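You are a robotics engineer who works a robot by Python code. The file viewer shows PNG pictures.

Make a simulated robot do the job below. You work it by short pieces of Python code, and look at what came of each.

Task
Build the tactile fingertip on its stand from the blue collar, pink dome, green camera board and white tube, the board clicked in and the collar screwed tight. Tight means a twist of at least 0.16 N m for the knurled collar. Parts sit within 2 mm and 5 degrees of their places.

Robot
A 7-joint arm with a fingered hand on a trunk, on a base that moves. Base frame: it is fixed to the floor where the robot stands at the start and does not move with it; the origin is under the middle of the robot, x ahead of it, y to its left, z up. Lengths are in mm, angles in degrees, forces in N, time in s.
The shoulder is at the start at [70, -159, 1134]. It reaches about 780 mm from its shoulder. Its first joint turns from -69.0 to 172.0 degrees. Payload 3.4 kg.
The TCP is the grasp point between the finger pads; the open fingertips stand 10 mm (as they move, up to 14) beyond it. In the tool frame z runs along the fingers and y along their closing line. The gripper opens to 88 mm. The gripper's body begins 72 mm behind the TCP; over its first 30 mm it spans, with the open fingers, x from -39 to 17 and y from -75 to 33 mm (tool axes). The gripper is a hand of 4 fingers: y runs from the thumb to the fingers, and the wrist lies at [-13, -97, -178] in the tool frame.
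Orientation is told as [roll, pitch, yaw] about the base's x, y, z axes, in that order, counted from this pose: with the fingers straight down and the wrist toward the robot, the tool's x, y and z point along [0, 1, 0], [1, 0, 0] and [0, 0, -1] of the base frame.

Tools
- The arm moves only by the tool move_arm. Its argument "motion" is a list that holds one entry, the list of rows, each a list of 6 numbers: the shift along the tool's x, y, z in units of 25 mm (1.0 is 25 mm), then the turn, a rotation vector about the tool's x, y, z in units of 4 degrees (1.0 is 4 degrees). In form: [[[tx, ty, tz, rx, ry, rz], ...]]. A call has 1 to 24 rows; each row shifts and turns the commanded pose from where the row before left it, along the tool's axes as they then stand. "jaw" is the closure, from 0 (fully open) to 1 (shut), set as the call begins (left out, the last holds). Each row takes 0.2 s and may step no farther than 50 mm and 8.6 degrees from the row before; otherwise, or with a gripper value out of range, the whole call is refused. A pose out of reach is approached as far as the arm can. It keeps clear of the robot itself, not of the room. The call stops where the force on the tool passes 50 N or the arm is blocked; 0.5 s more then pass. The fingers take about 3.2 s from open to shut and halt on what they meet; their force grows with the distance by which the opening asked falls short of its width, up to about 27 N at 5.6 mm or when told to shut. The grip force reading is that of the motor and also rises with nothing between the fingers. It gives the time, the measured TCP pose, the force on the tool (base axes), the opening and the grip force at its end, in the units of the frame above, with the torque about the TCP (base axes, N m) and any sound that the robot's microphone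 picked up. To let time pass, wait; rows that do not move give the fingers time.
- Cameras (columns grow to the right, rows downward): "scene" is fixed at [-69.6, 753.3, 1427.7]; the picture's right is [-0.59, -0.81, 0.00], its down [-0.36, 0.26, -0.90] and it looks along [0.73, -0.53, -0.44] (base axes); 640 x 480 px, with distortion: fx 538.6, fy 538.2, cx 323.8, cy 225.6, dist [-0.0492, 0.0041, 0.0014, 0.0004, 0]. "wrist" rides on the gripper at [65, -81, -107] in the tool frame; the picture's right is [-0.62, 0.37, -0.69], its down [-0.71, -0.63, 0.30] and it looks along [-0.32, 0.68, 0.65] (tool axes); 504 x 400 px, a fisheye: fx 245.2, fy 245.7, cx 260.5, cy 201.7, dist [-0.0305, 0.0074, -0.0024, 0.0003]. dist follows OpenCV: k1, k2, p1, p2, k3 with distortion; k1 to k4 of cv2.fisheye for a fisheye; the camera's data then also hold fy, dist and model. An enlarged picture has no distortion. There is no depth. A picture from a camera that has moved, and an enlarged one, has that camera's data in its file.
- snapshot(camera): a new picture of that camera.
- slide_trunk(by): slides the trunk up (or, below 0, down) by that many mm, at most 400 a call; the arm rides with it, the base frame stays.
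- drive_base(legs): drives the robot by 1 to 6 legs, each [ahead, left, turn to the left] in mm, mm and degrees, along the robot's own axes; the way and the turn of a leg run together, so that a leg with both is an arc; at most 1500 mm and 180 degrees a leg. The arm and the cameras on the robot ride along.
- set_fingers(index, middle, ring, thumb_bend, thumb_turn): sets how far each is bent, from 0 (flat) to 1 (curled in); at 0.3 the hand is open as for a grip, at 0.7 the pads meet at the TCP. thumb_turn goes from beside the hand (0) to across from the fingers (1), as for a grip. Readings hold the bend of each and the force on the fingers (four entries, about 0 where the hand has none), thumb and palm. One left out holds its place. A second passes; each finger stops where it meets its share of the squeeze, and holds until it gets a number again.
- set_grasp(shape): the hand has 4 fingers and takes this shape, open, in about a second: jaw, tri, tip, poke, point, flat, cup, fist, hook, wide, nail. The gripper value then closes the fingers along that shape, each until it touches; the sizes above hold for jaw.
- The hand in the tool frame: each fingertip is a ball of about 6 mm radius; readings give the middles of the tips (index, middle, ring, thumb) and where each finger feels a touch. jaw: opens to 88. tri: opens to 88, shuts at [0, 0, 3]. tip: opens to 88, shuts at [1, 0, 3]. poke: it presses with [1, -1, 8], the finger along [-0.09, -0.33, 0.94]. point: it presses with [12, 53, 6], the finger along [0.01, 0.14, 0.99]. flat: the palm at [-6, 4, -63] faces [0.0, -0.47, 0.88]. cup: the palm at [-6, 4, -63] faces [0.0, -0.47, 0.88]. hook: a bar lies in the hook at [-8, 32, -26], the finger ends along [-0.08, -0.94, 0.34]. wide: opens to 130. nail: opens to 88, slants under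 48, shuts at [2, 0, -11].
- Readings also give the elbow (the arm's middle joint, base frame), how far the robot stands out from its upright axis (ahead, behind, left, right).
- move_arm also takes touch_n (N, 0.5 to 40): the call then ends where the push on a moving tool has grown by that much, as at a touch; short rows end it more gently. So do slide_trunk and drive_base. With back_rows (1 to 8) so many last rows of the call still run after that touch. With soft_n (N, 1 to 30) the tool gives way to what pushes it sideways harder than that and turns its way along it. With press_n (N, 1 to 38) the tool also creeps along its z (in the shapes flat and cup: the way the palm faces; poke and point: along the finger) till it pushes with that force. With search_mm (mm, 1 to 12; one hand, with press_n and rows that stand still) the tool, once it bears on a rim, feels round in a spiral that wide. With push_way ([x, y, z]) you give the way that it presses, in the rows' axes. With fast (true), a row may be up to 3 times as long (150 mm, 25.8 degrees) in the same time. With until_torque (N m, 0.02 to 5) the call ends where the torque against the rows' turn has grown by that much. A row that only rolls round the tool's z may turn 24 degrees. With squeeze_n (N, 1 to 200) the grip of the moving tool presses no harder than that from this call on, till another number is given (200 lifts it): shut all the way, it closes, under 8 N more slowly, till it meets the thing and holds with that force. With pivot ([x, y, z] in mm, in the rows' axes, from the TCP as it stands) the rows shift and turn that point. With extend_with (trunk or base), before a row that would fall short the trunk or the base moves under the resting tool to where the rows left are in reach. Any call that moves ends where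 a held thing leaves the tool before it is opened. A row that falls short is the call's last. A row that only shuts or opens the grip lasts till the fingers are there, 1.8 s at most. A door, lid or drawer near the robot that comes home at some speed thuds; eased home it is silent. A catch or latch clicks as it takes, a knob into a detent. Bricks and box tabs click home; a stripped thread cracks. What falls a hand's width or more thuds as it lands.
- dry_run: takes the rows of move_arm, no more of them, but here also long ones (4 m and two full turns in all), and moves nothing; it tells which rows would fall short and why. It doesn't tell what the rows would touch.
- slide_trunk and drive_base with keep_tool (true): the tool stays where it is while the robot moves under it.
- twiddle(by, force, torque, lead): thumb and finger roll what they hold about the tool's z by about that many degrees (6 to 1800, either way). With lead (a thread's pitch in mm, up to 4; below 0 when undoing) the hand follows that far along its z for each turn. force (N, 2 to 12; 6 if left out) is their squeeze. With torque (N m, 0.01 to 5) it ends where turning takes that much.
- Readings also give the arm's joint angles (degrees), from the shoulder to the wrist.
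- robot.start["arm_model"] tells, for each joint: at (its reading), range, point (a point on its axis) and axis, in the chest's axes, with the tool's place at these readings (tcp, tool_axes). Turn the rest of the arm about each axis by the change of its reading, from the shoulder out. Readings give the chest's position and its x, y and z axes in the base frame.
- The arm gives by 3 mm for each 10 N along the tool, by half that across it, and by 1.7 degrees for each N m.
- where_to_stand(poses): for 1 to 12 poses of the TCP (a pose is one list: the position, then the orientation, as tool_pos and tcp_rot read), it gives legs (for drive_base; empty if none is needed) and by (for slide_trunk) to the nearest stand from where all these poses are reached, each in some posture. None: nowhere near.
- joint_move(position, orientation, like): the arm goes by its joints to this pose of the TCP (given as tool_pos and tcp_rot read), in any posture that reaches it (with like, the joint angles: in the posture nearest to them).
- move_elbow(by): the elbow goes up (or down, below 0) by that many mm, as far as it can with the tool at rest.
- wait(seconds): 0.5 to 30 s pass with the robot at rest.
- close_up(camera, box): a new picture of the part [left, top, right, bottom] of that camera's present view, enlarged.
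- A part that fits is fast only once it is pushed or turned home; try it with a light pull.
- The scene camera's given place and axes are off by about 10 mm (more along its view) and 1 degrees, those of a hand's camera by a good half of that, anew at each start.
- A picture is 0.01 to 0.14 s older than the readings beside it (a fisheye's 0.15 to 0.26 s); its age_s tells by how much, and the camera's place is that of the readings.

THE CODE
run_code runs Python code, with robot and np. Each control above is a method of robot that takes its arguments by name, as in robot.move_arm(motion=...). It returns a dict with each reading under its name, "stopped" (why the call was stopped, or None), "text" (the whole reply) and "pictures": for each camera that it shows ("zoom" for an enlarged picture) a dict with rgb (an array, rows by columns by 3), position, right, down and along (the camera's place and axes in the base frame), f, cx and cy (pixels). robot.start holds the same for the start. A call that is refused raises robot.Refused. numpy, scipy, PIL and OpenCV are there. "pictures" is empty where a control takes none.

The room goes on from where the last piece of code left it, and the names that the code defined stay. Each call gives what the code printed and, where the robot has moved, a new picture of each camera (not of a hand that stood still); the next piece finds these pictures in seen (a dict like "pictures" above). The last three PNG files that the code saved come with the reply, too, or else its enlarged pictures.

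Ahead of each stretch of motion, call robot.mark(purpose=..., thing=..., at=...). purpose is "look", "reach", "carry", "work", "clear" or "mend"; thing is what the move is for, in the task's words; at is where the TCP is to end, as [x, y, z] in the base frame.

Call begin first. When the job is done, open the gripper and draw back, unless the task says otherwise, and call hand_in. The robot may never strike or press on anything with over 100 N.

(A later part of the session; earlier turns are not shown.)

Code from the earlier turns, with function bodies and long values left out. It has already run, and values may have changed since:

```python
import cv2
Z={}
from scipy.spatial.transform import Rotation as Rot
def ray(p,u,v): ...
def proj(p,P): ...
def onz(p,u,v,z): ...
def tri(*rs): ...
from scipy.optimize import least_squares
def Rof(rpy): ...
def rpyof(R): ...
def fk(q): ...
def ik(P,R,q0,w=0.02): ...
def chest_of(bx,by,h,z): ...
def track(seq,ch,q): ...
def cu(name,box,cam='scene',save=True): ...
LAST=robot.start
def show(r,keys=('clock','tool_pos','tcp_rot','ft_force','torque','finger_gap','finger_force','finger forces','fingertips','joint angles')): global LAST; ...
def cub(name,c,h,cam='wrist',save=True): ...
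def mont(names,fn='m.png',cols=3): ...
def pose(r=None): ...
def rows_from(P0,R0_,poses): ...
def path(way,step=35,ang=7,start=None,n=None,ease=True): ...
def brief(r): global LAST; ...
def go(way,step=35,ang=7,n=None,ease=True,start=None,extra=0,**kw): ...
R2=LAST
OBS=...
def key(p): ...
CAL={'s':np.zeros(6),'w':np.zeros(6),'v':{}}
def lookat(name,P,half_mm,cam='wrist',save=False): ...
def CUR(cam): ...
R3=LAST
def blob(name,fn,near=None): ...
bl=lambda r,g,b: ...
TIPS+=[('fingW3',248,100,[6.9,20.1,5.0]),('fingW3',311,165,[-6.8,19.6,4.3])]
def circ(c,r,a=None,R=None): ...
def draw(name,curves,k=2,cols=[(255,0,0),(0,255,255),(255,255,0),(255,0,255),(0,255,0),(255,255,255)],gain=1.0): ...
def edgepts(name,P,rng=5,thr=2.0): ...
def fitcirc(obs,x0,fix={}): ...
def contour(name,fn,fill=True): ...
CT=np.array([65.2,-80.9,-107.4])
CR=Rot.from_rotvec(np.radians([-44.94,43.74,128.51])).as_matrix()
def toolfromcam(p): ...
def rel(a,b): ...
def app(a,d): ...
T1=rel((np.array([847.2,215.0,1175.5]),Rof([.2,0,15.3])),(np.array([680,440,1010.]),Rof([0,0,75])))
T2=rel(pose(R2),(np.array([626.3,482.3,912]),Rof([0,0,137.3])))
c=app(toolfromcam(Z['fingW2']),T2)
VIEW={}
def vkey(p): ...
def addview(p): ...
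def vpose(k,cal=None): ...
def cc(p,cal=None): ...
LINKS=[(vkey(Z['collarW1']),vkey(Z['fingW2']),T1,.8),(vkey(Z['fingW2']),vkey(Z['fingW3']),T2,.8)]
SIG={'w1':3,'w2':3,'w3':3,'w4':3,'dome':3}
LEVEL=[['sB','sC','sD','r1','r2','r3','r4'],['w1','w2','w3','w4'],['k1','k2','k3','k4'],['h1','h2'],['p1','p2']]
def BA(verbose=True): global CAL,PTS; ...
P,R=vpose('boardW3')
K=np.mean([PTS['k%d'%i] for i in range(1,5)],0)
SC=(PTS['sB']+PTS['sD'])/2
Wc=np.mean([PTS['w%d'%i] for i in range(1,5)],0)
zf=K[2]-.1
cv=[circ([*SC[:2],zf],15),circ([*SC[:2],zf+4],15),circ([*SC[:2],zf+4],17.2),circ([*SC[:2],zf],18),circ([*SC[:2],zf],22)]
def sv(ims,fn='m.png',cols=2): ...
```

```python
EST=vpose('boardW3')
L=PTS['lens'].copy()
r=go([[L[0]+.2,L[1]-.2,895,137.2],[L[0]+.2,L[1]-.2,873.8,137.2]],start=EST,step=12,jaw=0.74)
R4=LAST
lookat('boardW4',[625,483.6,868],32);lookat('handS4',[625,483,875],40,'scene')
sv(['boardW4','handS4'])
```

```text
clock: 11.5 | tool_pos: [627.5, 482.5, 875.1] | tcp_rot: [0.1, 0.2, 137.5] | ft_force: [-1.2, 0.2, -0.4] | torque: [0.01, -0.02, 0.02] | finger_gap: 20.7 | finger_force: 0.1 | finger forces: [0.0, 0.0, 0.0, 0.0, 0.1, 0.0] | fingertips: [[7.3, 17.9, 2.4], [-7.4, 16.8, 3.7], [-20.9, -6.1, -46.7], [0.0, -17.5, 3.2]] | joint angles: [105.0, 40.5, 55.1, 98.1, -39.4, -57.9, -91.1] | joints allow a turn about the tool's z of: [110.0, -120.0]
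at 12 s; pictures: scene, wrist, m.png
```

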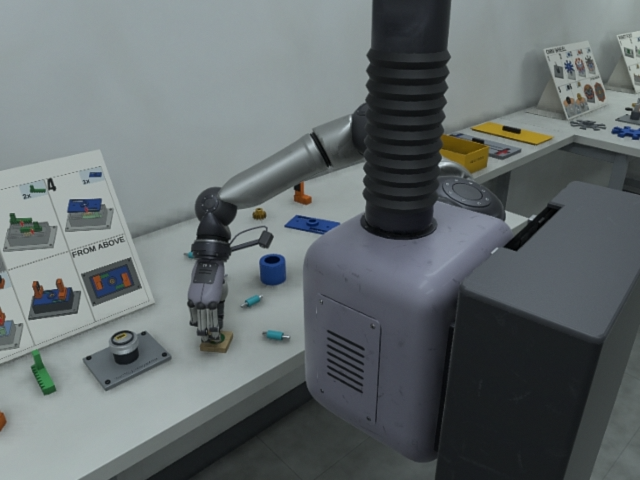

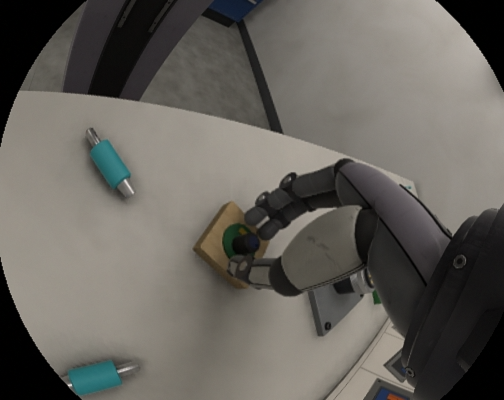

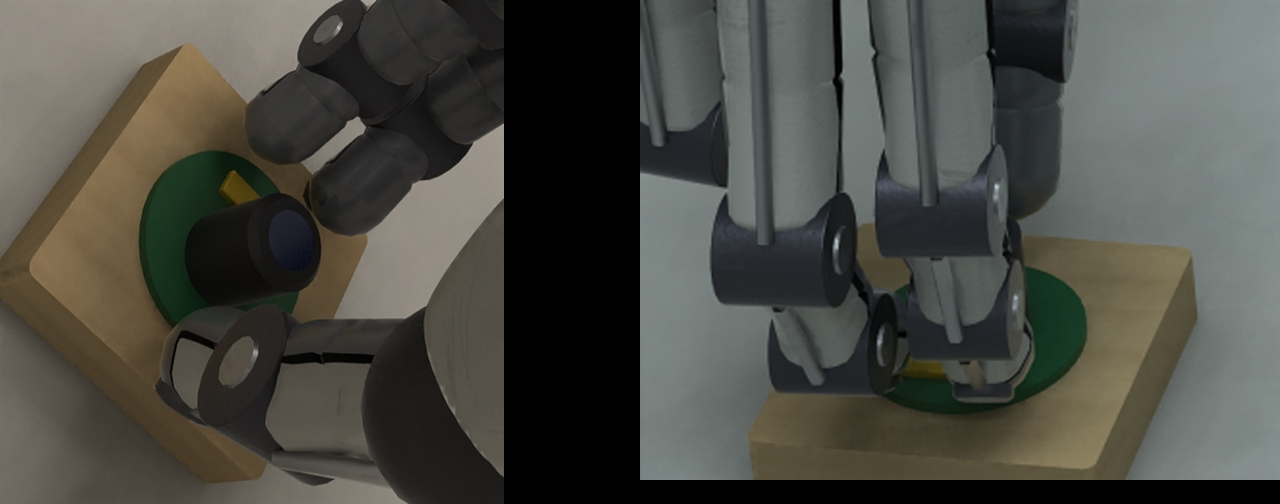

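```python
bl2=lambda r,g,b:(b-r>9)&(b-g>8)&(r<70)
c=blob('boardW4',bl2);print(c)
OBS['lens'].append(('boardW4',*c[0]))
OBS['w2'].append(('boardW4',26,267));OBS['w3'].append(('boardW4',188,41));OBS['w4'].append(('boardW4',370,239));OBS['w1'].append(('boardW4',252,483))
TIPS+=[('boardW4',287,121,[7.1,17.3,3.2]),('boardW4',354,189,[-7.2,17,3.5])]
LINKS.append((vkey(Z['boardW3']),addview(Z['boardW4']),rel(EST,(np.array([L[0]+.2,L[1]-.2,873.8]),Rof([0,0,137.2]))),.4))
BA(False)
P,R=vpose('boardW4');print('lens in tool',R.T@(PTS['lens']-P))
def ball(name,c,r=6):
    p=cc(name);d=c-p['position'];d/=np.linalg.norm(d);a=np.cross(d,[0,0,1]);a/=np.linalg.norm(a)
    return circ(c,r,R=np.stack([a,np.cross(d,a),d],1))
L=PTS['lens'];Wc=np.mean([PTS['w%d'%i] for i in range(1,5)],0)
tips=[[7.1,17.3,3.2],[-7.2,17,3.5],[0,-17.5,3]]
for n,f in [('boardW4','a.png'),('handS4','b.png')]:
    sv([draw(n,[circ(L,4),circ(Wc+[0,0,1.6],14)]+[ball(n,P+R@t) for t in tips],gain=1.8)],f)
```

```text
(array([290.15, 242.09]), np.int32(1796))
cost 74.478285492798 s [-1.09  4.84 11.43  0.23 -0.65 -0.04] [2.27 2.25 1.87 0.13 0.12 0.07] 
w [-0.72  1.69 -3.63 -0.4   0.41 -0.12] [0.42 0.36 0.56 0.1  0.12 0.08]
[ 558.7 -372.2 1175.1] [ 559.55 -372.74 1175.38] [ 0.2   0.13 -0.02] [-0.15 -0.26  0.12 -0.01  0.   -0.02]
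[623.8 483.  911.4] [624.49 483.5  911.91] [  0.13   0.07 137.44] [-0.16  0.41  1.33  0.    0.01 -0.01]
[627.5 482.5 875.1] [627.25 482.24 874.38] [  0.14   0.12 137.49] [-0.38 -0.07 -0.24  0.   -0.01  0.01]
[ 681.2  440.3 1011.1] [ 680.85  439.96 1010.34] [ 0.17 -0.04 74.93] [ 0.17 -0.28 -0.61 -0.03 -0.02  0.02]
[ 847.   213.7 1173.7] [ 847.12  214.39 1174.62] [ 0.41  0.03 15.12] [ 0.51  0.2  -0.56  0.04 -0.02 -0.01]
lens in tool [ 0.22  0.25 -0.49]
at 12 s; pictures: a.png, b.png
```

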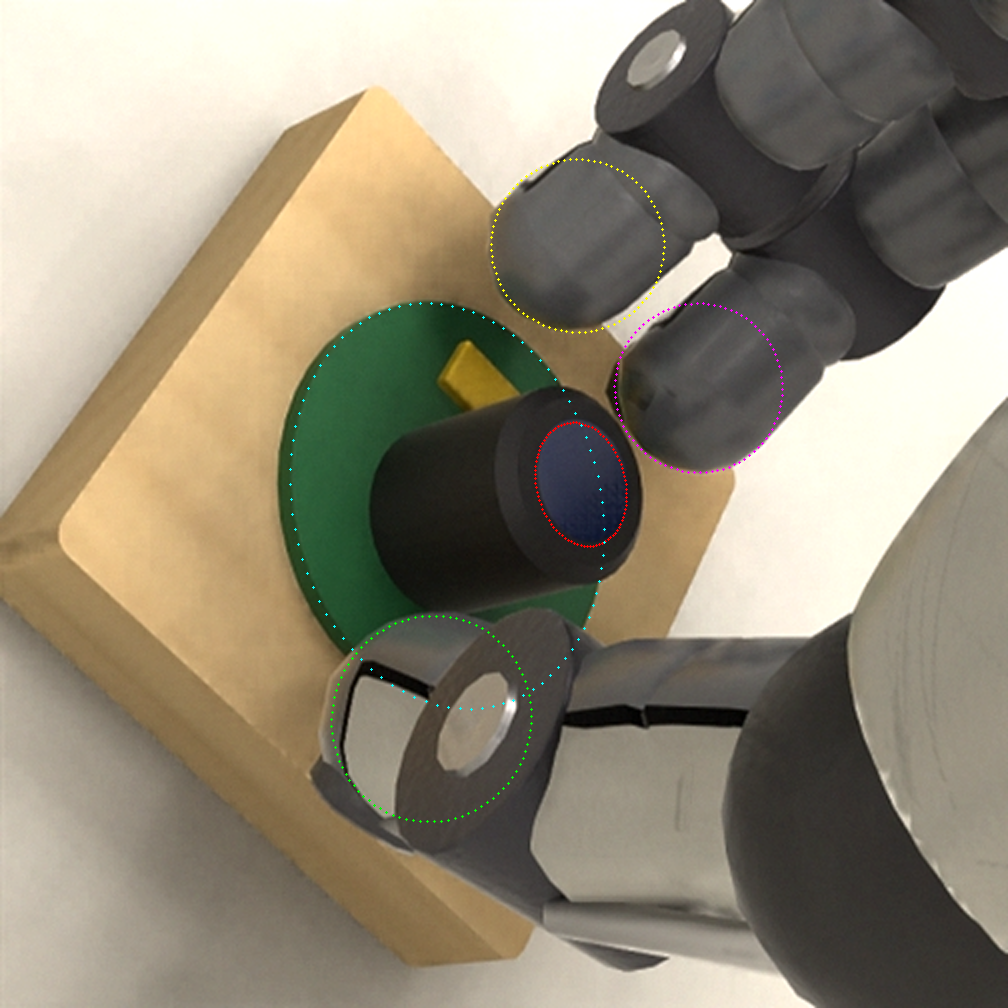

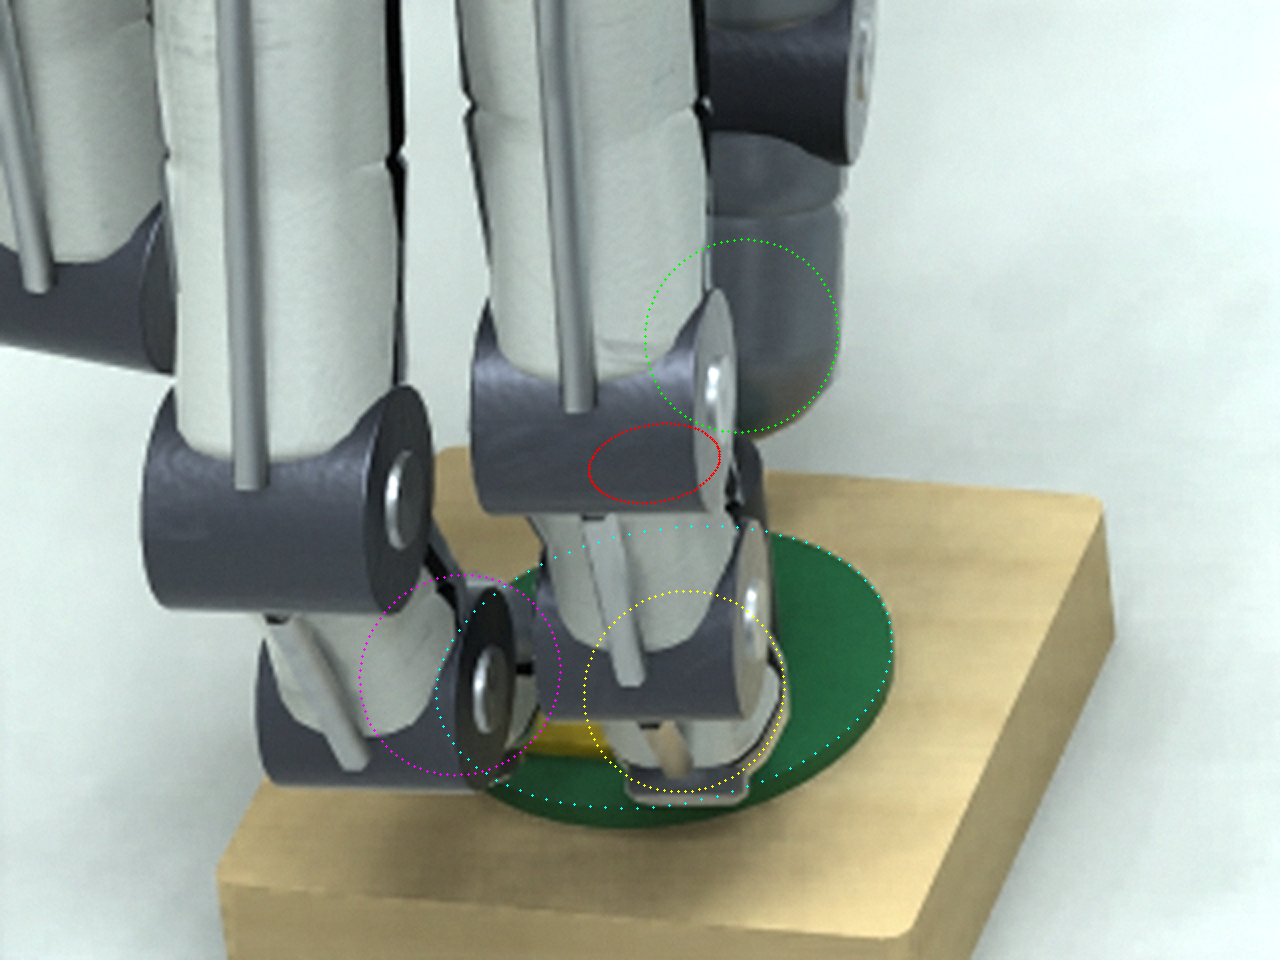

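```python
Z6=[0.]*6
r=robot.move_arm(motion=[[[0,0,0.8/25,0,0,0]]+[Z6]*4],jaw=1,squeeze_n=14);brief(r)
lookat('boardW5',[625,483.6,868],32);lookat('handS5',[625,483,875],40,'scene')
sv([np.clip(Z[n]['rgb']*1.6,0,255).astype(np.uint8) for n in ['boardW5','handS5']])
```

```text
clock: 13.6 | tool_pos: [626.9, 481.6, 873.3] | tcp_rot: [0.1, 0.2, 137.5] | ft_force: [0.4, -0.9, 0.8] | mean force: [0.27, 0.05, 0.2] | torque: [0.02, 0.01, -0.01] | finger_gap: 7.0 | finger_force: 14.1 | finger forces: [6.3, 4.7, 0.0, 0.0, 12.6, 0.0] | fingertips: [[7.6, 10.1, 2.6], [-7.6, 10.1, 2.8], [-21.7, -5.2, -52.9], [-0.4, -6.6, 1.9]] | touch: [[5.1, 6.8, 3.7], [-5.8, 7.5, 2.9], -, [-0.3, -2.2, 2.6]] | joint angles: [104.9, 40.5, 55.1, 98.0, -39.4, -57.8, -91.2] | joints allow a turn about the tool's z of: [110.0, -120.0]
at 14 s; pictures: scene, wrist, m.png
```

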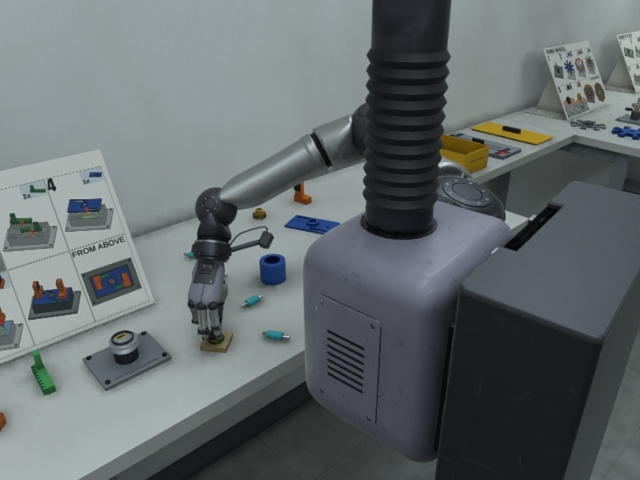

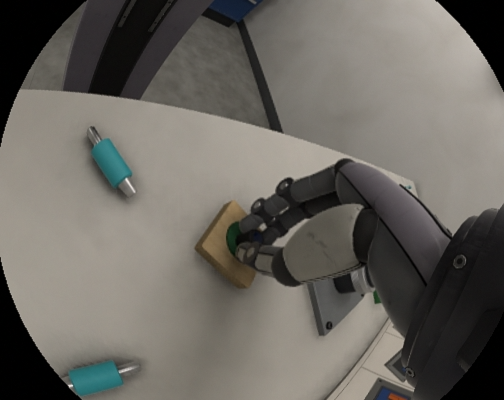

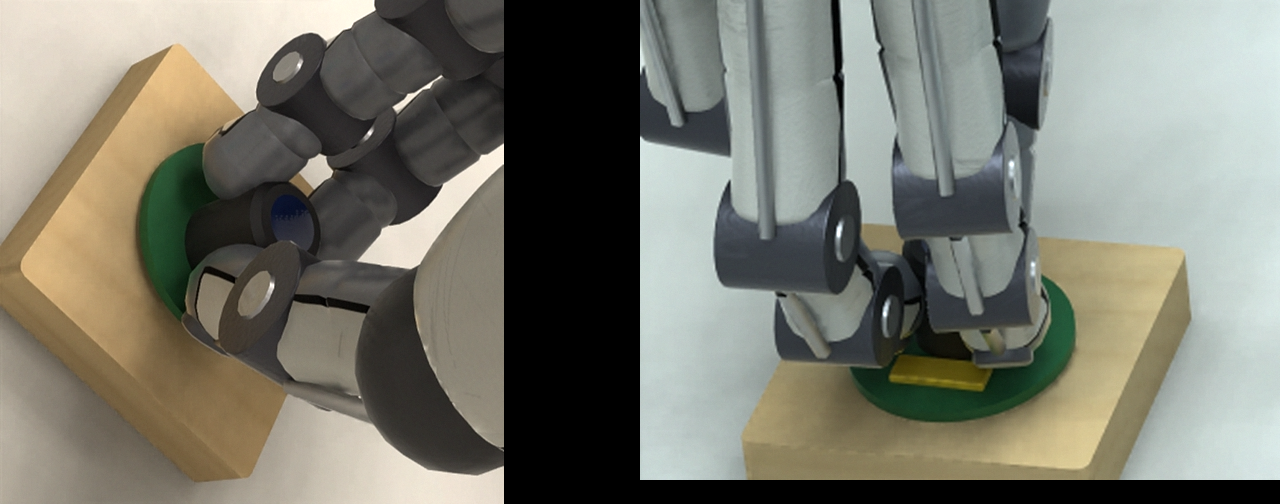

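```python
robot.mark(purpose='carry',thing='green camera board',at=[663,619,908])
st=app(vpose('boardW4'),(np.array([0,0,.8]),np.eye(3)))
a=rows_from(*st,[(st[0]+[0,0,h],st[1]) for h in (3,8,17)])
st2=(st[0]+[0,0,17],st[1])
b=path([[st[0][0]+1,st[0][1]+5,930,125],[662,612,945,12],[663.2,619.2,928,7.3]],start=st2,ang=7.5,n=21)
print(np.abs(np.array(b)).max(0))
print(robot.dry_run(motion=[a+b])['text'])
r=robot.move_arm(motion=[a+b]);brief(r)
lookat('boardW6',[668,620,905],38);lookat('handS6',[668,620,908],40,'scene')
def br(n,g=1.6): return np.clip(Z[n]['rgb']*g,0,255).astype(np.uint8)
sv([br('boardW6'),br('handS6')])
```

```text
[0.25 0.3  0.61 0.01 0.01 1.66]
every row is in reach
fingertips at the last pose, as now bent (base frame): [[672.0, 628.0, 925.0], [674.0, 612.0, 925.0], [661.0, 597.0, 982.0], [657.0, 617.0, 926.0]]
clock: 20.3 | tool_pos: [662.9, 619.0, 927.7] | tcp_rot: [0.5, -0.2, 7.0] | ft_force: [-0.2, 0.8, -0.2] | torque: [-0.03, -0.01, -0.01] | finger_gap: 7.1 | finger_force: 14.0 | finger forces: [8.4, 7.6, 0.0, 0.0, 12.5, 0.0] | fingertips: [[5.7, 10.4, 3.4], [-8.3, 8.9, 3.8], [-21.1, -3.8, -56.2], [-0.4, -6.6, 1.9]] | touch: [[4.3, 7.3, 3.4], [-6.1, 6.2, 3.3], -, [-1.0, -3.1, 2.0]] | joint angles: [134.3, -4.8, 40.3, 105.7, 84.8, 44.1, -64.2] | joints allow a turn about the tool's z of: [80.0, -210.0]
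at 20 s; pictures: scene, wrist, m.png
```

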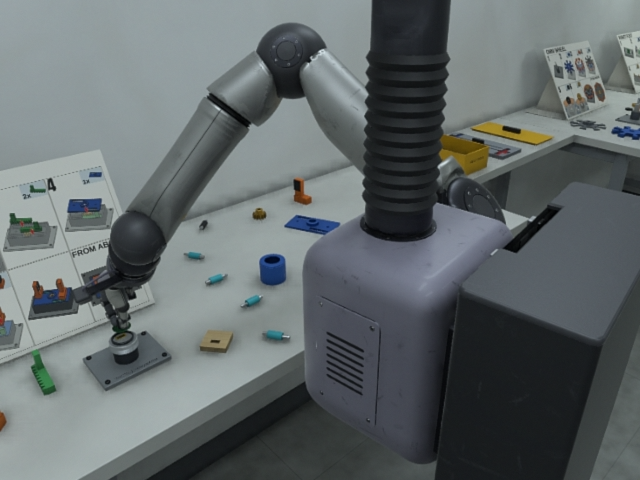

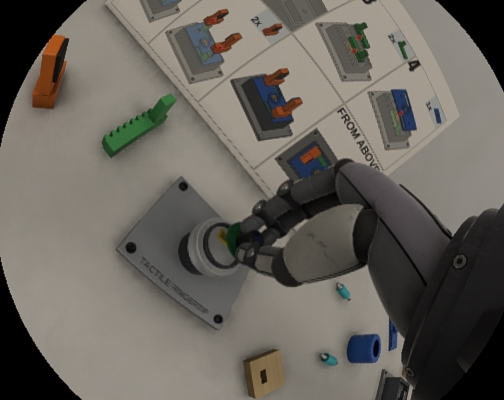

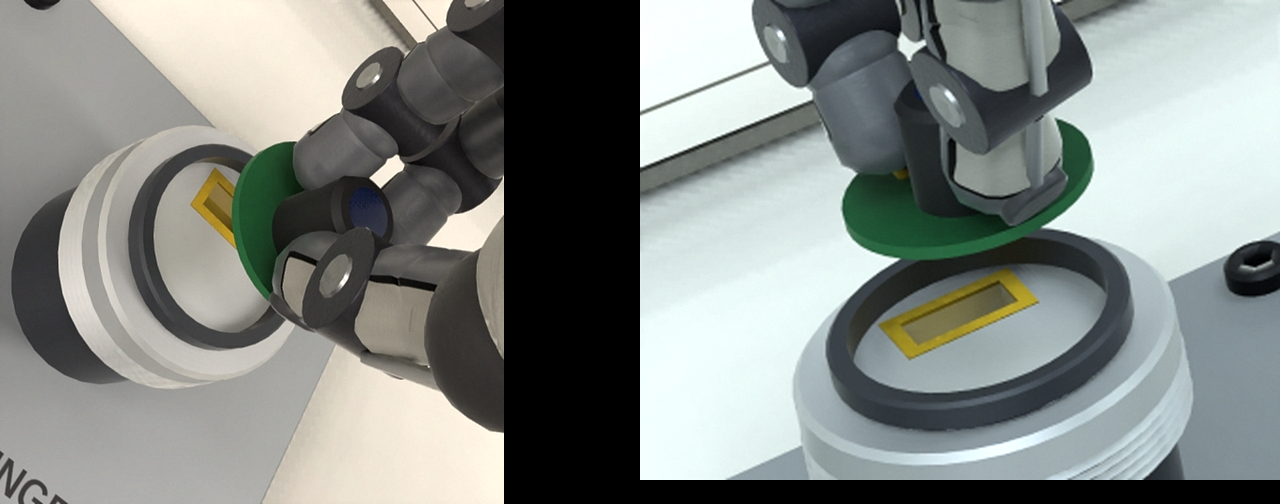

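```python
R6=LAST
cub('standW6',(180,252),78,save=False);cub('bW6',(243,240),22,save=False);lookat('bS6',[668,620,919],24,'scene')
def big(n,g=1.6,k=2,gam=1.): return cv2.resize((np.clip(Z[n]['rgb']/255*g,0,1)**gam*255).astype(np.uint8),None,fx=k,fy=k,interpolation=cv2.INTER_CUBIC)
sv([big('standW6')],'a.png');sv([big('bW6',2,gam=.7)],'b.png');sv([big('bS6',2,gam=.7)],'c.png')
```

```text
at 20 s; pictures: a.png, b.png, c.png
```

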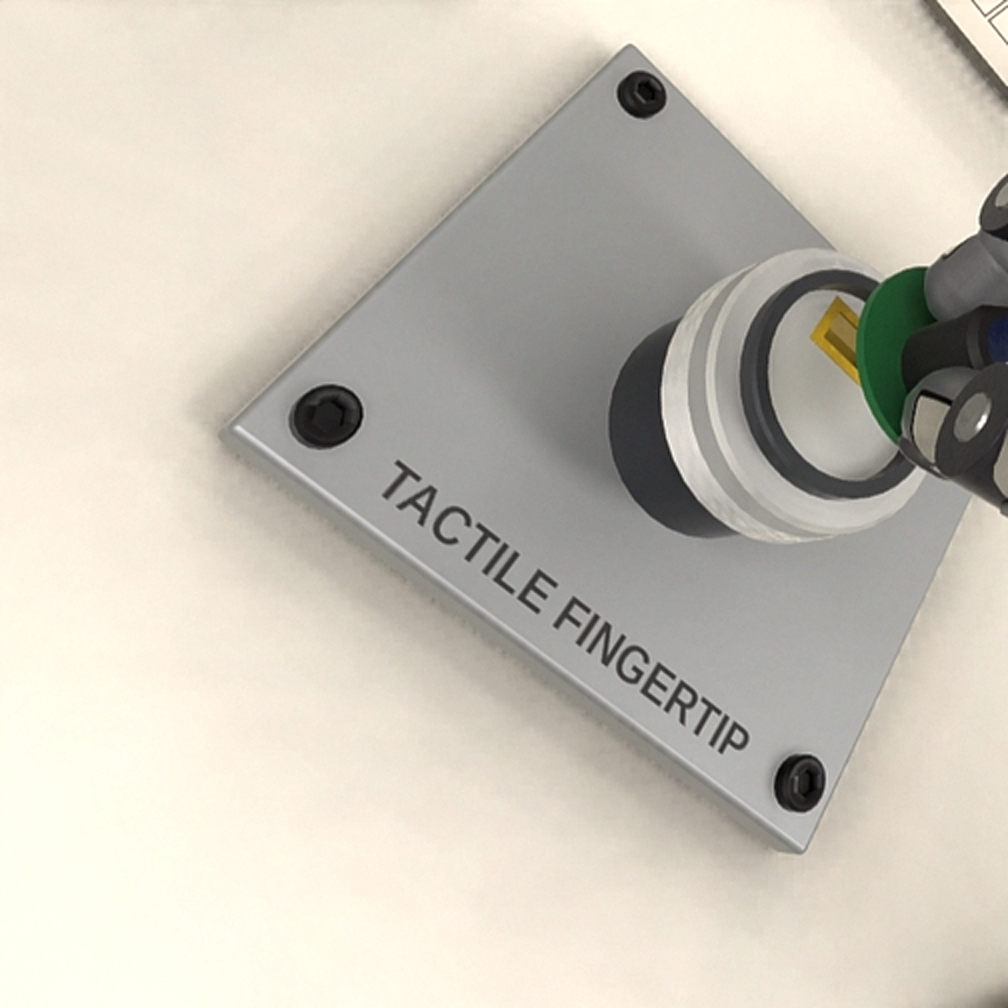

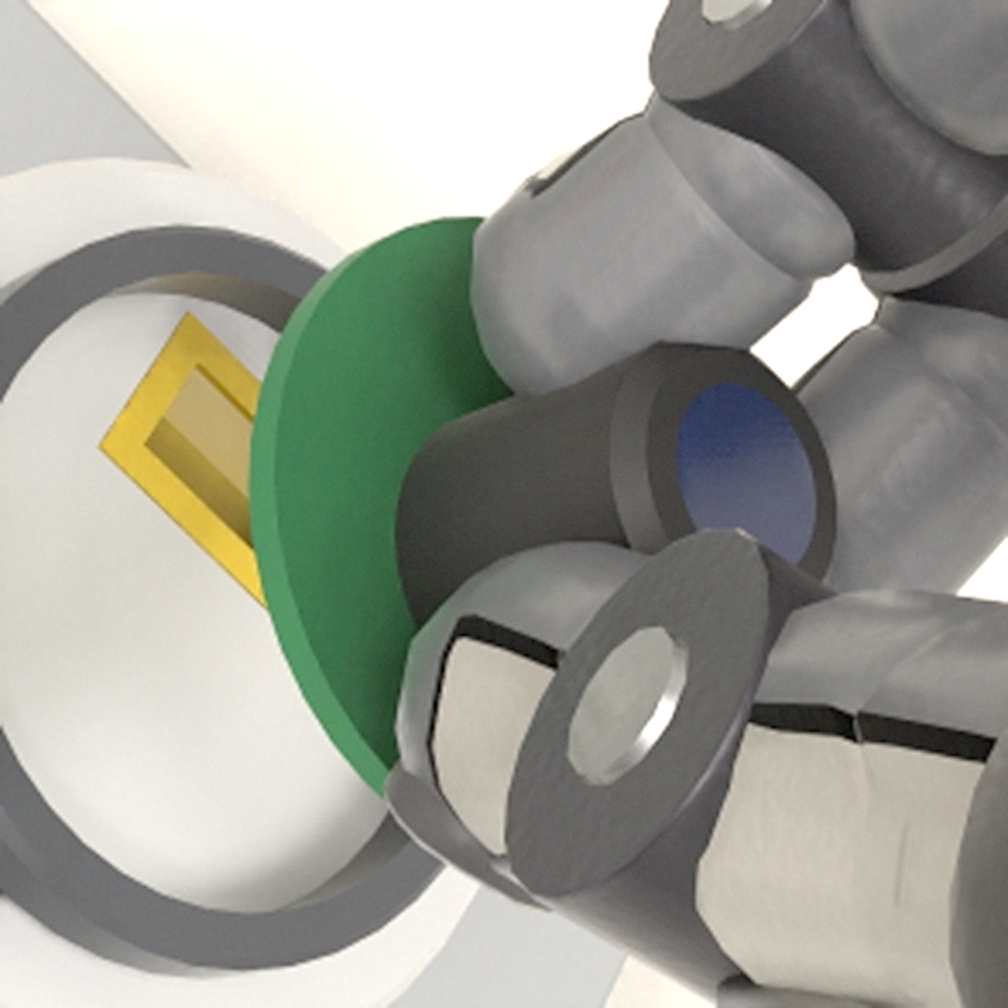

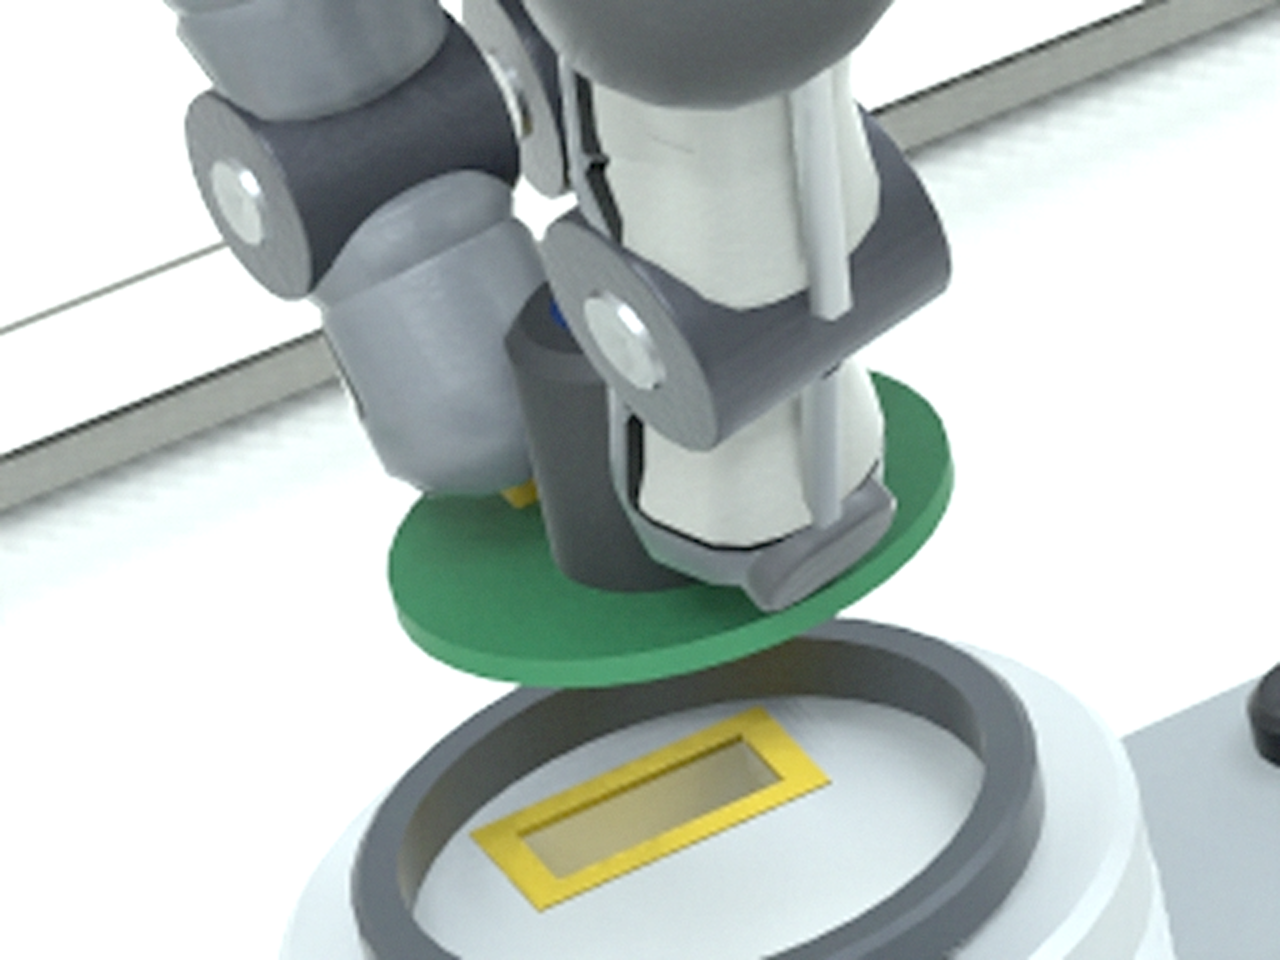

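```python
h=lambda u,v:((u+.5)/2-.5,(v+.5)/2-.5)
OBS['k1']+=[('bW6',*h(189,311)),('bS6',*h(469,833))];OBS['k4']+=[('bW6',*h(99,446)),('bS6',*h(541,912))]
OBS['k2']+=[('bS6',*h(760,705))];OBS['k3']+=[('bS6',*h(832,782))]
OBS['sA']=[('stand',86,282),('standW6',*h(647,93))];OBS['sD'].append(('standW6',*h(328,414)));OBS['sC'].append(('standW6',*h(805,785)))
LEVEL[0].append('sA')
BA(True)
```

```text
sB [710.87 578.45 859.64] [ 0.6  0.6  0.9 -0.6 -0.5  0.2]
sC [637.6  568.91 859.46] [-0.3 -0.  -0.3 -0.4  0.9  0. ]
sD [625.55 662.51 859.54] [ 0.1  0.3  0.3 -0.4  0.4  0.1]
k1 [678.32 629.99 893.21] [-0.9 -0.5  0.4  0.4 -0.6  0.3  0.7  0.1]
k2 [680.06 614.05 893.37] [-1.3 -0.1  0.   0.4  1.1  0.5]
k3 [671.75 612.89 893.  ] [-0.1 -0.2  0.2 -0.3  0.2  0.1]
k4 [669.82 628.81 892.94] [ 0.3  0.1 -0.7 -0.5  0.3 -0.3 -0.2 -0.3]
lens [626.65 482.49 874.58] [ 0.2  0.5  0.6  1.2  0.6 -0.3  0.3 -0.6]
w1 [655.95 485.04 858.88] [ 1.3  0.4  0.   0.8 -0.7 -0.8  3.1  0.8]
w2 [626.37 453.02 859.04] [-1.3  0.2 -1.3 -0.3 -0.2 -1.3 -0.8  2. ]
w3 [594.34 482.71 858.89] [-4.2 -1.8 -3.9  2.5  1.  -1.4 -0.4  0.4]
w4 [624.04 514.81 859.01] [-2.5 -0.6 -1.7  1.9 -0.3 -1.9 -0.8  0.6]
collar [747.52 303.05 891.96] [ 1.9  0.1 -0.2 -2.8]
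tube [647.22 145.36 875.05] [ 0.1 -0.  -0.1 -0.2]
r1 [769.   112.82 859.64] [-0.5  0.6  0.6  0.7]
r2 [678.1  101.35 859.6 ] [-0.8  0.3  0.3  0.2  0.3  0.8]
r3 [696.8  -46.02 859.6 ] [-0.   0.2  0.2  0. ]
r4 [787.68 -33.35 859.52] [-0.6 -0.6  0.6  0.2]
h1 [727.73  73.28 891.73] [-0.2  0.2 -0.1 -0.   0.3  0.3]
h2 [737.71  -5.87 891.7 ] [-0.4  0.3 -0.1 -0.3  0.5  0.5]
gear [1016.95  184.11  871.26] [ 0.7 -0.2 -0.6 -0.9  0.6  0.1]
p1 [933.99 125.89 854.32] [ 0.4 -0.6 -0.6 -0.4  0.3  0.1]
p2 [865.58  84.47 854.38] [ 0.4 -0.2 -0.3 -0.5 -0.   0.6]
dome [ 701.13 -157.75  858.52] [-0.3 -0.3 -0.3  0.5]
sA [699.   671.58 859.6 ] [ 0.1  0.3  0.2 -0.2]
handS2 [ 1.39 -3.25]
handS2 [ 4.  -0.5]
handS1 [-4.69 -1.38]
handS1 [-2.55 -5.07]
handS1 [-2.27 -4.37]
handS0 [-1.3  0.7]
fingW2 [0.33 0.18]
fingW2 [2.8  0.18]
fingW3 [-1.79 -1.72]
fingW3 [-4.36 -0.87]
boardW4 [1.4  1.67]
boardW4 [-5.18  4.77]
link [-0.37  0.6  -0.13]
link [ 1.33 -1.59 -0.72]
link [-0.28 -0.28 -0.37]
cost 82.35366004900851 s [-0.37  5.24 10.75  0.23 -0.69 -0.05] [2.13 2.16 1.4  0.12 0.11 0.06] 
w [-0.7   1.78 -3.54 -0.36  0.4  -0.14] [0.41 0.34 0.54 0.1  0.11 0.07]
[ 558.7 -372.2 1175.1] [ 559.62 -372.87 1175.32] [ 0.19  0.13 -0.02] [-0.09 -0.38  0.06 -0.02  0.   -0.02]
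[623.8 483.  911.4] [624.31 483.51 911.86] [  0.13   0.07 137.44] [-0.34  0.42  1.28  0.    0.02 -0.01]
[627.5 482.5 875.1] [627.08 482.24 874.32] [  0.14   0.12 137.49] [-0.55 -0.07 -0.3   0.   -0.01  0.01]
[662.9 619.  927.7] [663.77 618.83 927.74] [ 0.43 -0.22  7.  ] [ 0.73 -0.16  0.24 -0.01 -0.    0.01]
[ 681.2  440.3 1011.1] [ 680.57  440.06 1010.29] [ 0.18 -0.04 74.94] [-0.11 -0.19 -0.67 -0.02 -0.01  0.03]
[ 847.   213.7 1173.7] [ 846.96  214.57 1174.61] [ 0.42  0.04 15.12] [ 0.35  0.38 -0.57  0.04 -0.01 -0.01]
at 20 s; pictures: none, as the robot has not moved
```

```python
def cdist(p,C,pts):
    uv=proj(p,C);a=uv;b=np.roll(uv,-1,0);pts=np.array(pts,float)
    i=np.argmin(np.linalg.norm(pts[:,None]-(a+b)[None]/2,axis=2),1);t=b[i]-a[i];t/=np.linalg.norm(t,axis=1)[:,None]
    d=pts-a[i];return d[:,0]*t[:,1]-d[:,1]*t[:,0]
def T(x): return x[:3],Rot.from_euler('xyz',x[3:6],degrees=True).as_matrix()
def tr(x,P): t,R=T(x);return np.atleast_2d(P)@R.T+t
A2=np.arange(0,360,2)
def fitpose(model,obs,x0,pobs=[],prior=None):
    cams={o[0]:cc(o[0]) for o in obs+pobs}
    def f(x):
        r=[cdist(cams[n],tr(x,circ(*model[c],A2)),pp) for n,c,pp in obs if len(pp)]
        r+=[proj(cams[n],tr(x,P))[0]-uv for n,P,uv in pobs]
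        if prior is not None: r.append((x-x0)/prior)
        return np.concatenate(r)
    s=least_squares(f,np.array(x0,float),loss='soft_l1',f_scale=1.)
    sd=np.sqrt(np.diag(np.linalg.pinv(s.jac.T@s.jac)))
    print('fit',s.x,'sd',sd,'res',np.median(abs(s.fun)).round(2),abs(s.fun).max().round(1),len(s.fun));return s.x
H=lambda *p:[h(*a) for a in p]
BM={'bot':([0,0,0],14),'top':([0,0,1.6],14),'lb':([-2,0,1.6],6.5),'lc':([-2,0,14.6],6.5),'lt':([-2,0,15.6],5.5),'bl':([-2,0,15.7],4)}
# check the model on the resting board
Wc=np.mean([PTS['w%d'%i] for i in range(1,5)],0);x00=np.r_[Wc,0,0,137.2]
for uv in [(487,516),(696,532),(680,582),(467,568)]: print('mark',T(x00)[1].T@(onz(cc('board2'),*h(*uv),Wc[2]+2.3)-Wc))
for uv in [(1815-1280,348),(1789-1280,381)]: print('markW',T(x00)[1].T@(onz(cc('boardW3'),*h(*uv),Wc[2]+2.3)-Wc))
print('lens',T(x00)[1].T@(PTS['lens']-Wc))
obs=[('bW6','bot',H((251,480),(265,600),(300,690),(350,765),(270,360))),('bW6','top',H((275,480),(290,590),(330,690),(400,230),(450,216))),('bW6','lb',H((395,530),(400,480),(405,590))),('bW6','lc',H((610,450),(622,520))),('bW6','lt',H((648,450),(835,520),(800,410))),('bW6','bl',H((678,455),(735,383),(816,510),(790,420))),
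('bS6','top',H((388,570),(402,520),(900,382),(950,455),(560,660),(700,638))),('bS6','bot',H((560,686),(700,667),(900,568),(440,660))),('bS6','lb',H((620,590),(570,575))),('bS6','bl',H((551,310)))]
xb=fitpose(BM,obs,[668,620,914,0,0,7])
def near_arc(n,C,pts,pad=3):
    uv=proj(cc(n),C);return sorted(int(A2[np.argmin(np.linalg.norm(uv-p,axis=1))]) for p in pts)
for n,c,pp in obs: print(n,c,near_arc(n,tr(xb,circ(*BM[c],A2)),np.array(pp)))
def rect(x0,x1,y0,y1,z):
    c=np.array([[x0,y0,z],[x1,y0,z],[x1,y1,z],[x0,y1,z],[x0,y0,z]],float)
    return np.concatenate([np.linspace(c[i],c[i+1],15) for i in range(4)])
def bcur(x): return [tr(x,circ(*BM[c])) for c in BM]+[tr(x,rect(5,9,-6,6,2.3))]
sv([draw('bW6',bcur(xb),gain=2.5)],'a.png');sv([draw('bS6',bcur(xb),gain=2.5)],'b.png')
```

```text
mark [ 5.16 -6.16  2.3 ]
mark [5.06 5.95 2.3 ]
mark [9.46 6.42 2.3 ]
mark [ 9.77 -5.8   2.3 ]
markW [9.39 5.91 2.3 ]
markW [5.65 6.15 2.3 ]
lens [-2.04  0.02 15.63]
fit [668.1  618.75 914.23   0.05   3.63   3.  ] sd [0.14 0.06 0.13 0.25 0.36 2.51] res 0.59 3.5 35
bW6 bot [104, 126, 146, 162, 176]
bW6 top [54, 66, 128, 146, 164]
bW6 lb [104, 124, 146]
bW6 lc [124, 148]
bW6 lt [124, 300, 352]
bW6 bl [42, 122, 298, 354]
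bS6 top [54, 72, 138, 168, 248, 284]
bS6 bot [106, 138, 166, 214]
bS6 lb [100, 134]
bS6 bl [70]
at 20 s; pictures: a.png, b.png
```

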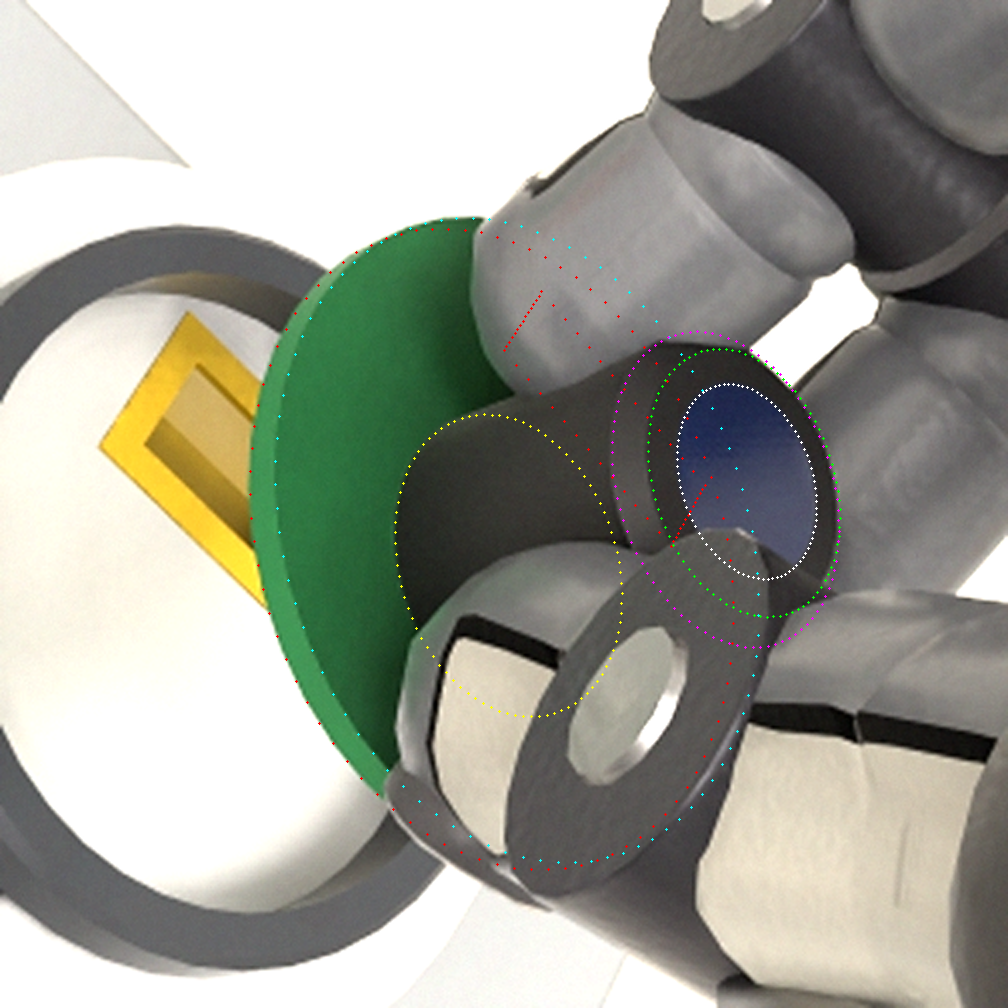

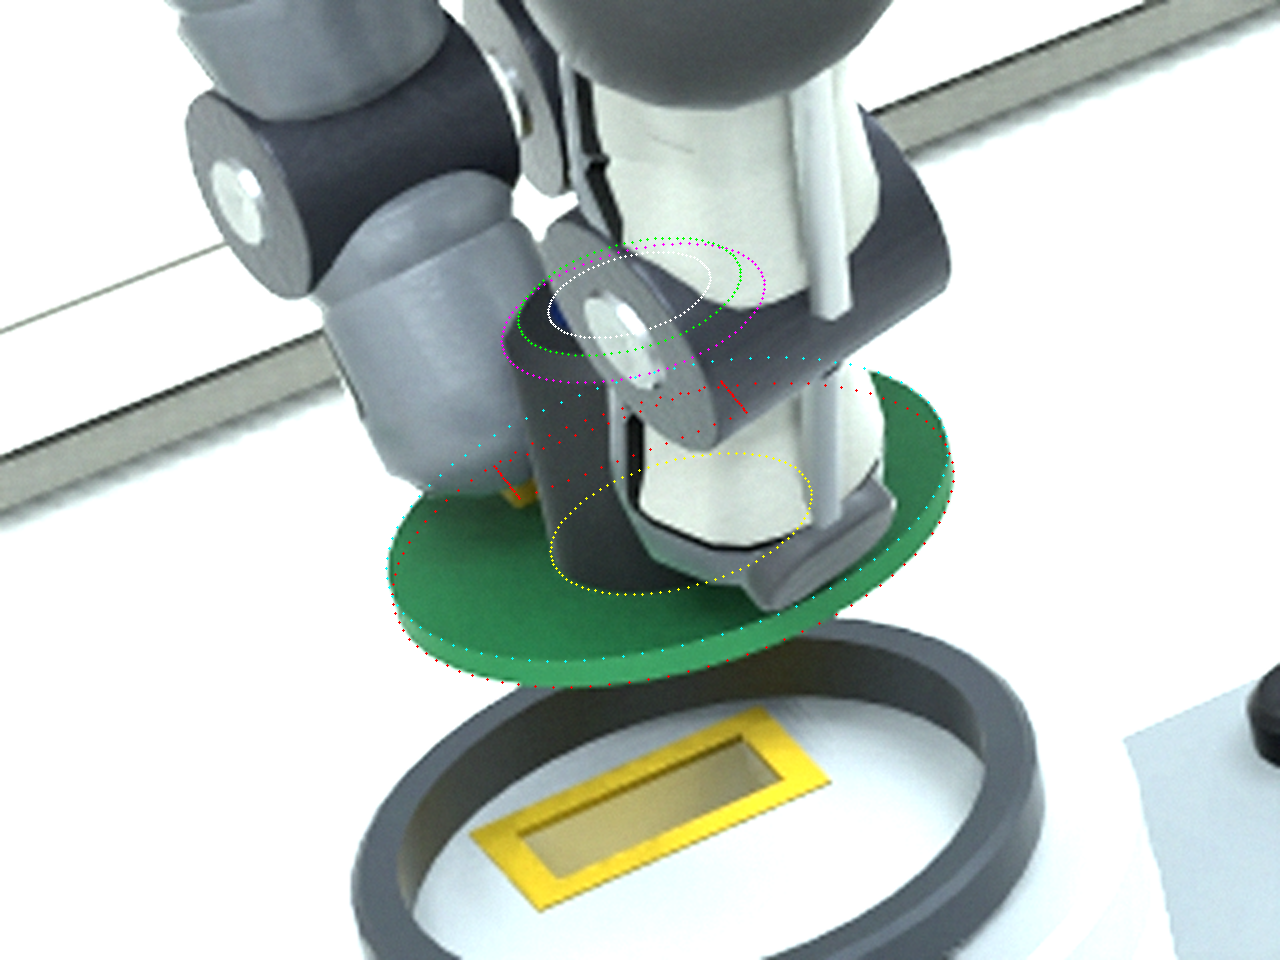

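```python
BM.update({'lb':([-2,0,1.6],6.4),'lc':([-2,0,14.6],6.4),'lt':([-2,0,15.6],5.45),'bot':([0,0,0],13.97),'top':([0,0,1.6],13.97)})
def autoobs(model,x,arcs,rng=4):
    return [(n,c,edgepts(n,tr(x,circ(*model[c],np.arange(a,b+1,3))),rng,thr=.8)) for n,c,a,b in arcs]
arcs=[('bW6','bot',96,174),('bW6','top',54,72),('bW6','top',115,168),('bW6','lb',70,150),('bW6','bl',-60,150),('bS6','top',48,72),('bS6','top',250,290),('bS6','bot',90,225),('bS6','lb',85,160)]
xb=fitpose(BM,autoobs(BM,xb,arcs),xb)
xb=fitpose(BM,autoobs(BM,xb,arcs),xb,[('bS6',[5.2,6,1.6],h(518,508))]*3)
x0f=fitpose(BM,autoobs(BM,x00,[('board2','bot',-60,80),('board2','top',110,150),('board2','top',225,270),('board2','lb',-70,-20),('board2','lb',45,90),('board2','bl',0,357),('boardW3','bot',70,200),('boardW3','top',-20,40),('boardW3','lb',55,210),('boardW3','bl',0,357)]),x00)
K=np.mean([PTS['k%d'%i] for i in range(1,5)],0);SC=np.mean([PTS[k] for k in('sA','sB','sC','sD')],0);print(K,SC)
zf=K[2]-.15
o={'stand2':edgepts('stand2',circ([*SC[:2],zf+4],14.85,np.arange(95,245,3))),'boardW6':edgepts('boardW6',circ([*SC[:2],zf+4],14.85,np.arange(75,225,3))),'headW2':edgepts('headW2',circ([*SC[:2],zf+4],14.85,np.arange(180,330,3)))}
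print('rim top',fitcirc(o,[*SC[:2],zf+4,14.8]),fitcirc(o,[*SC[:2],zf+4,14.8],{3:14.8}))
o={'stand2':edgepts('stand2',circ([*SC[:2],zf],14.85,np.arange(-80,60,3))),'bW6':edgepts('bW6',circ([*SC[:2],zf],14.85,np.arange(20,45,2))),'headW2':edgepts('headW2',circ([*SC[:2],zf],14.85,np.arange(5,145,3)))}
print('rim floor',fitcirc(o,[*SC[:2],zf,14.8]),fitcirc(o,[*SC[:2],zf,14.8],{3:14.8}))
for uv in [(516,837),(742,735),(785,779),(557,880)]: print(Rot.from_euler('z',-7.2,degrees=True).apply(onz(cc('bS6'),*h(*uv),K[2])-SC))
im=Z['handS5']['rgb'][330:420,220:380];sv([cv2.resize(np.clip(im*1.8,0,255).astype(np.uint8),None,fx=6,fy=6,interpolation=cv2.INTER_CUBIC)],'a.png')
lookat('slot',[624,485,859],25,'scene');sv([big('slot')],'b.png')
```

```text
fit [668.06 618.8  914.22   0.06   3.71   2.99] sd [0.06 0.02 0.05 0.1  0.15 0.75] res 0.33 2.1 243
fit [668.07 618.81 914.23   0.07   3.63   3.07] sd [0.05 0.02 0.04 0.1  0.15 0.51] res 0.29 3.7 250
fit [625.26 483.82 858.87   0.1    0.04 136.67] sd [0.02 0.02 0.01 0.1  0.08 0.85] res 0.22 3.0 465
[674.99 621.44 893.13] [668.26 620.36 859.56]
rim top (array([668.16, 620.58, 896.87,  14.74]), 0.053, 150) (array([668.17, 620.56, 896.93,  14.8 ]), 0.057, 150)
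rim floor (array([668.13, 620.54, 892.98,  14.71]), 0.065, 107) (array([668.11, 620.52, 892.9 ,  14.8 ]), 0.071, 107)
[ 9.24  6.63 33.57]
[ 9.48 -5.95 33.57]
[ 4.26 -6.03 33.57]
[ 4.22  6.54 33.57]
at 20 s; pictures: a.png, b.png
```

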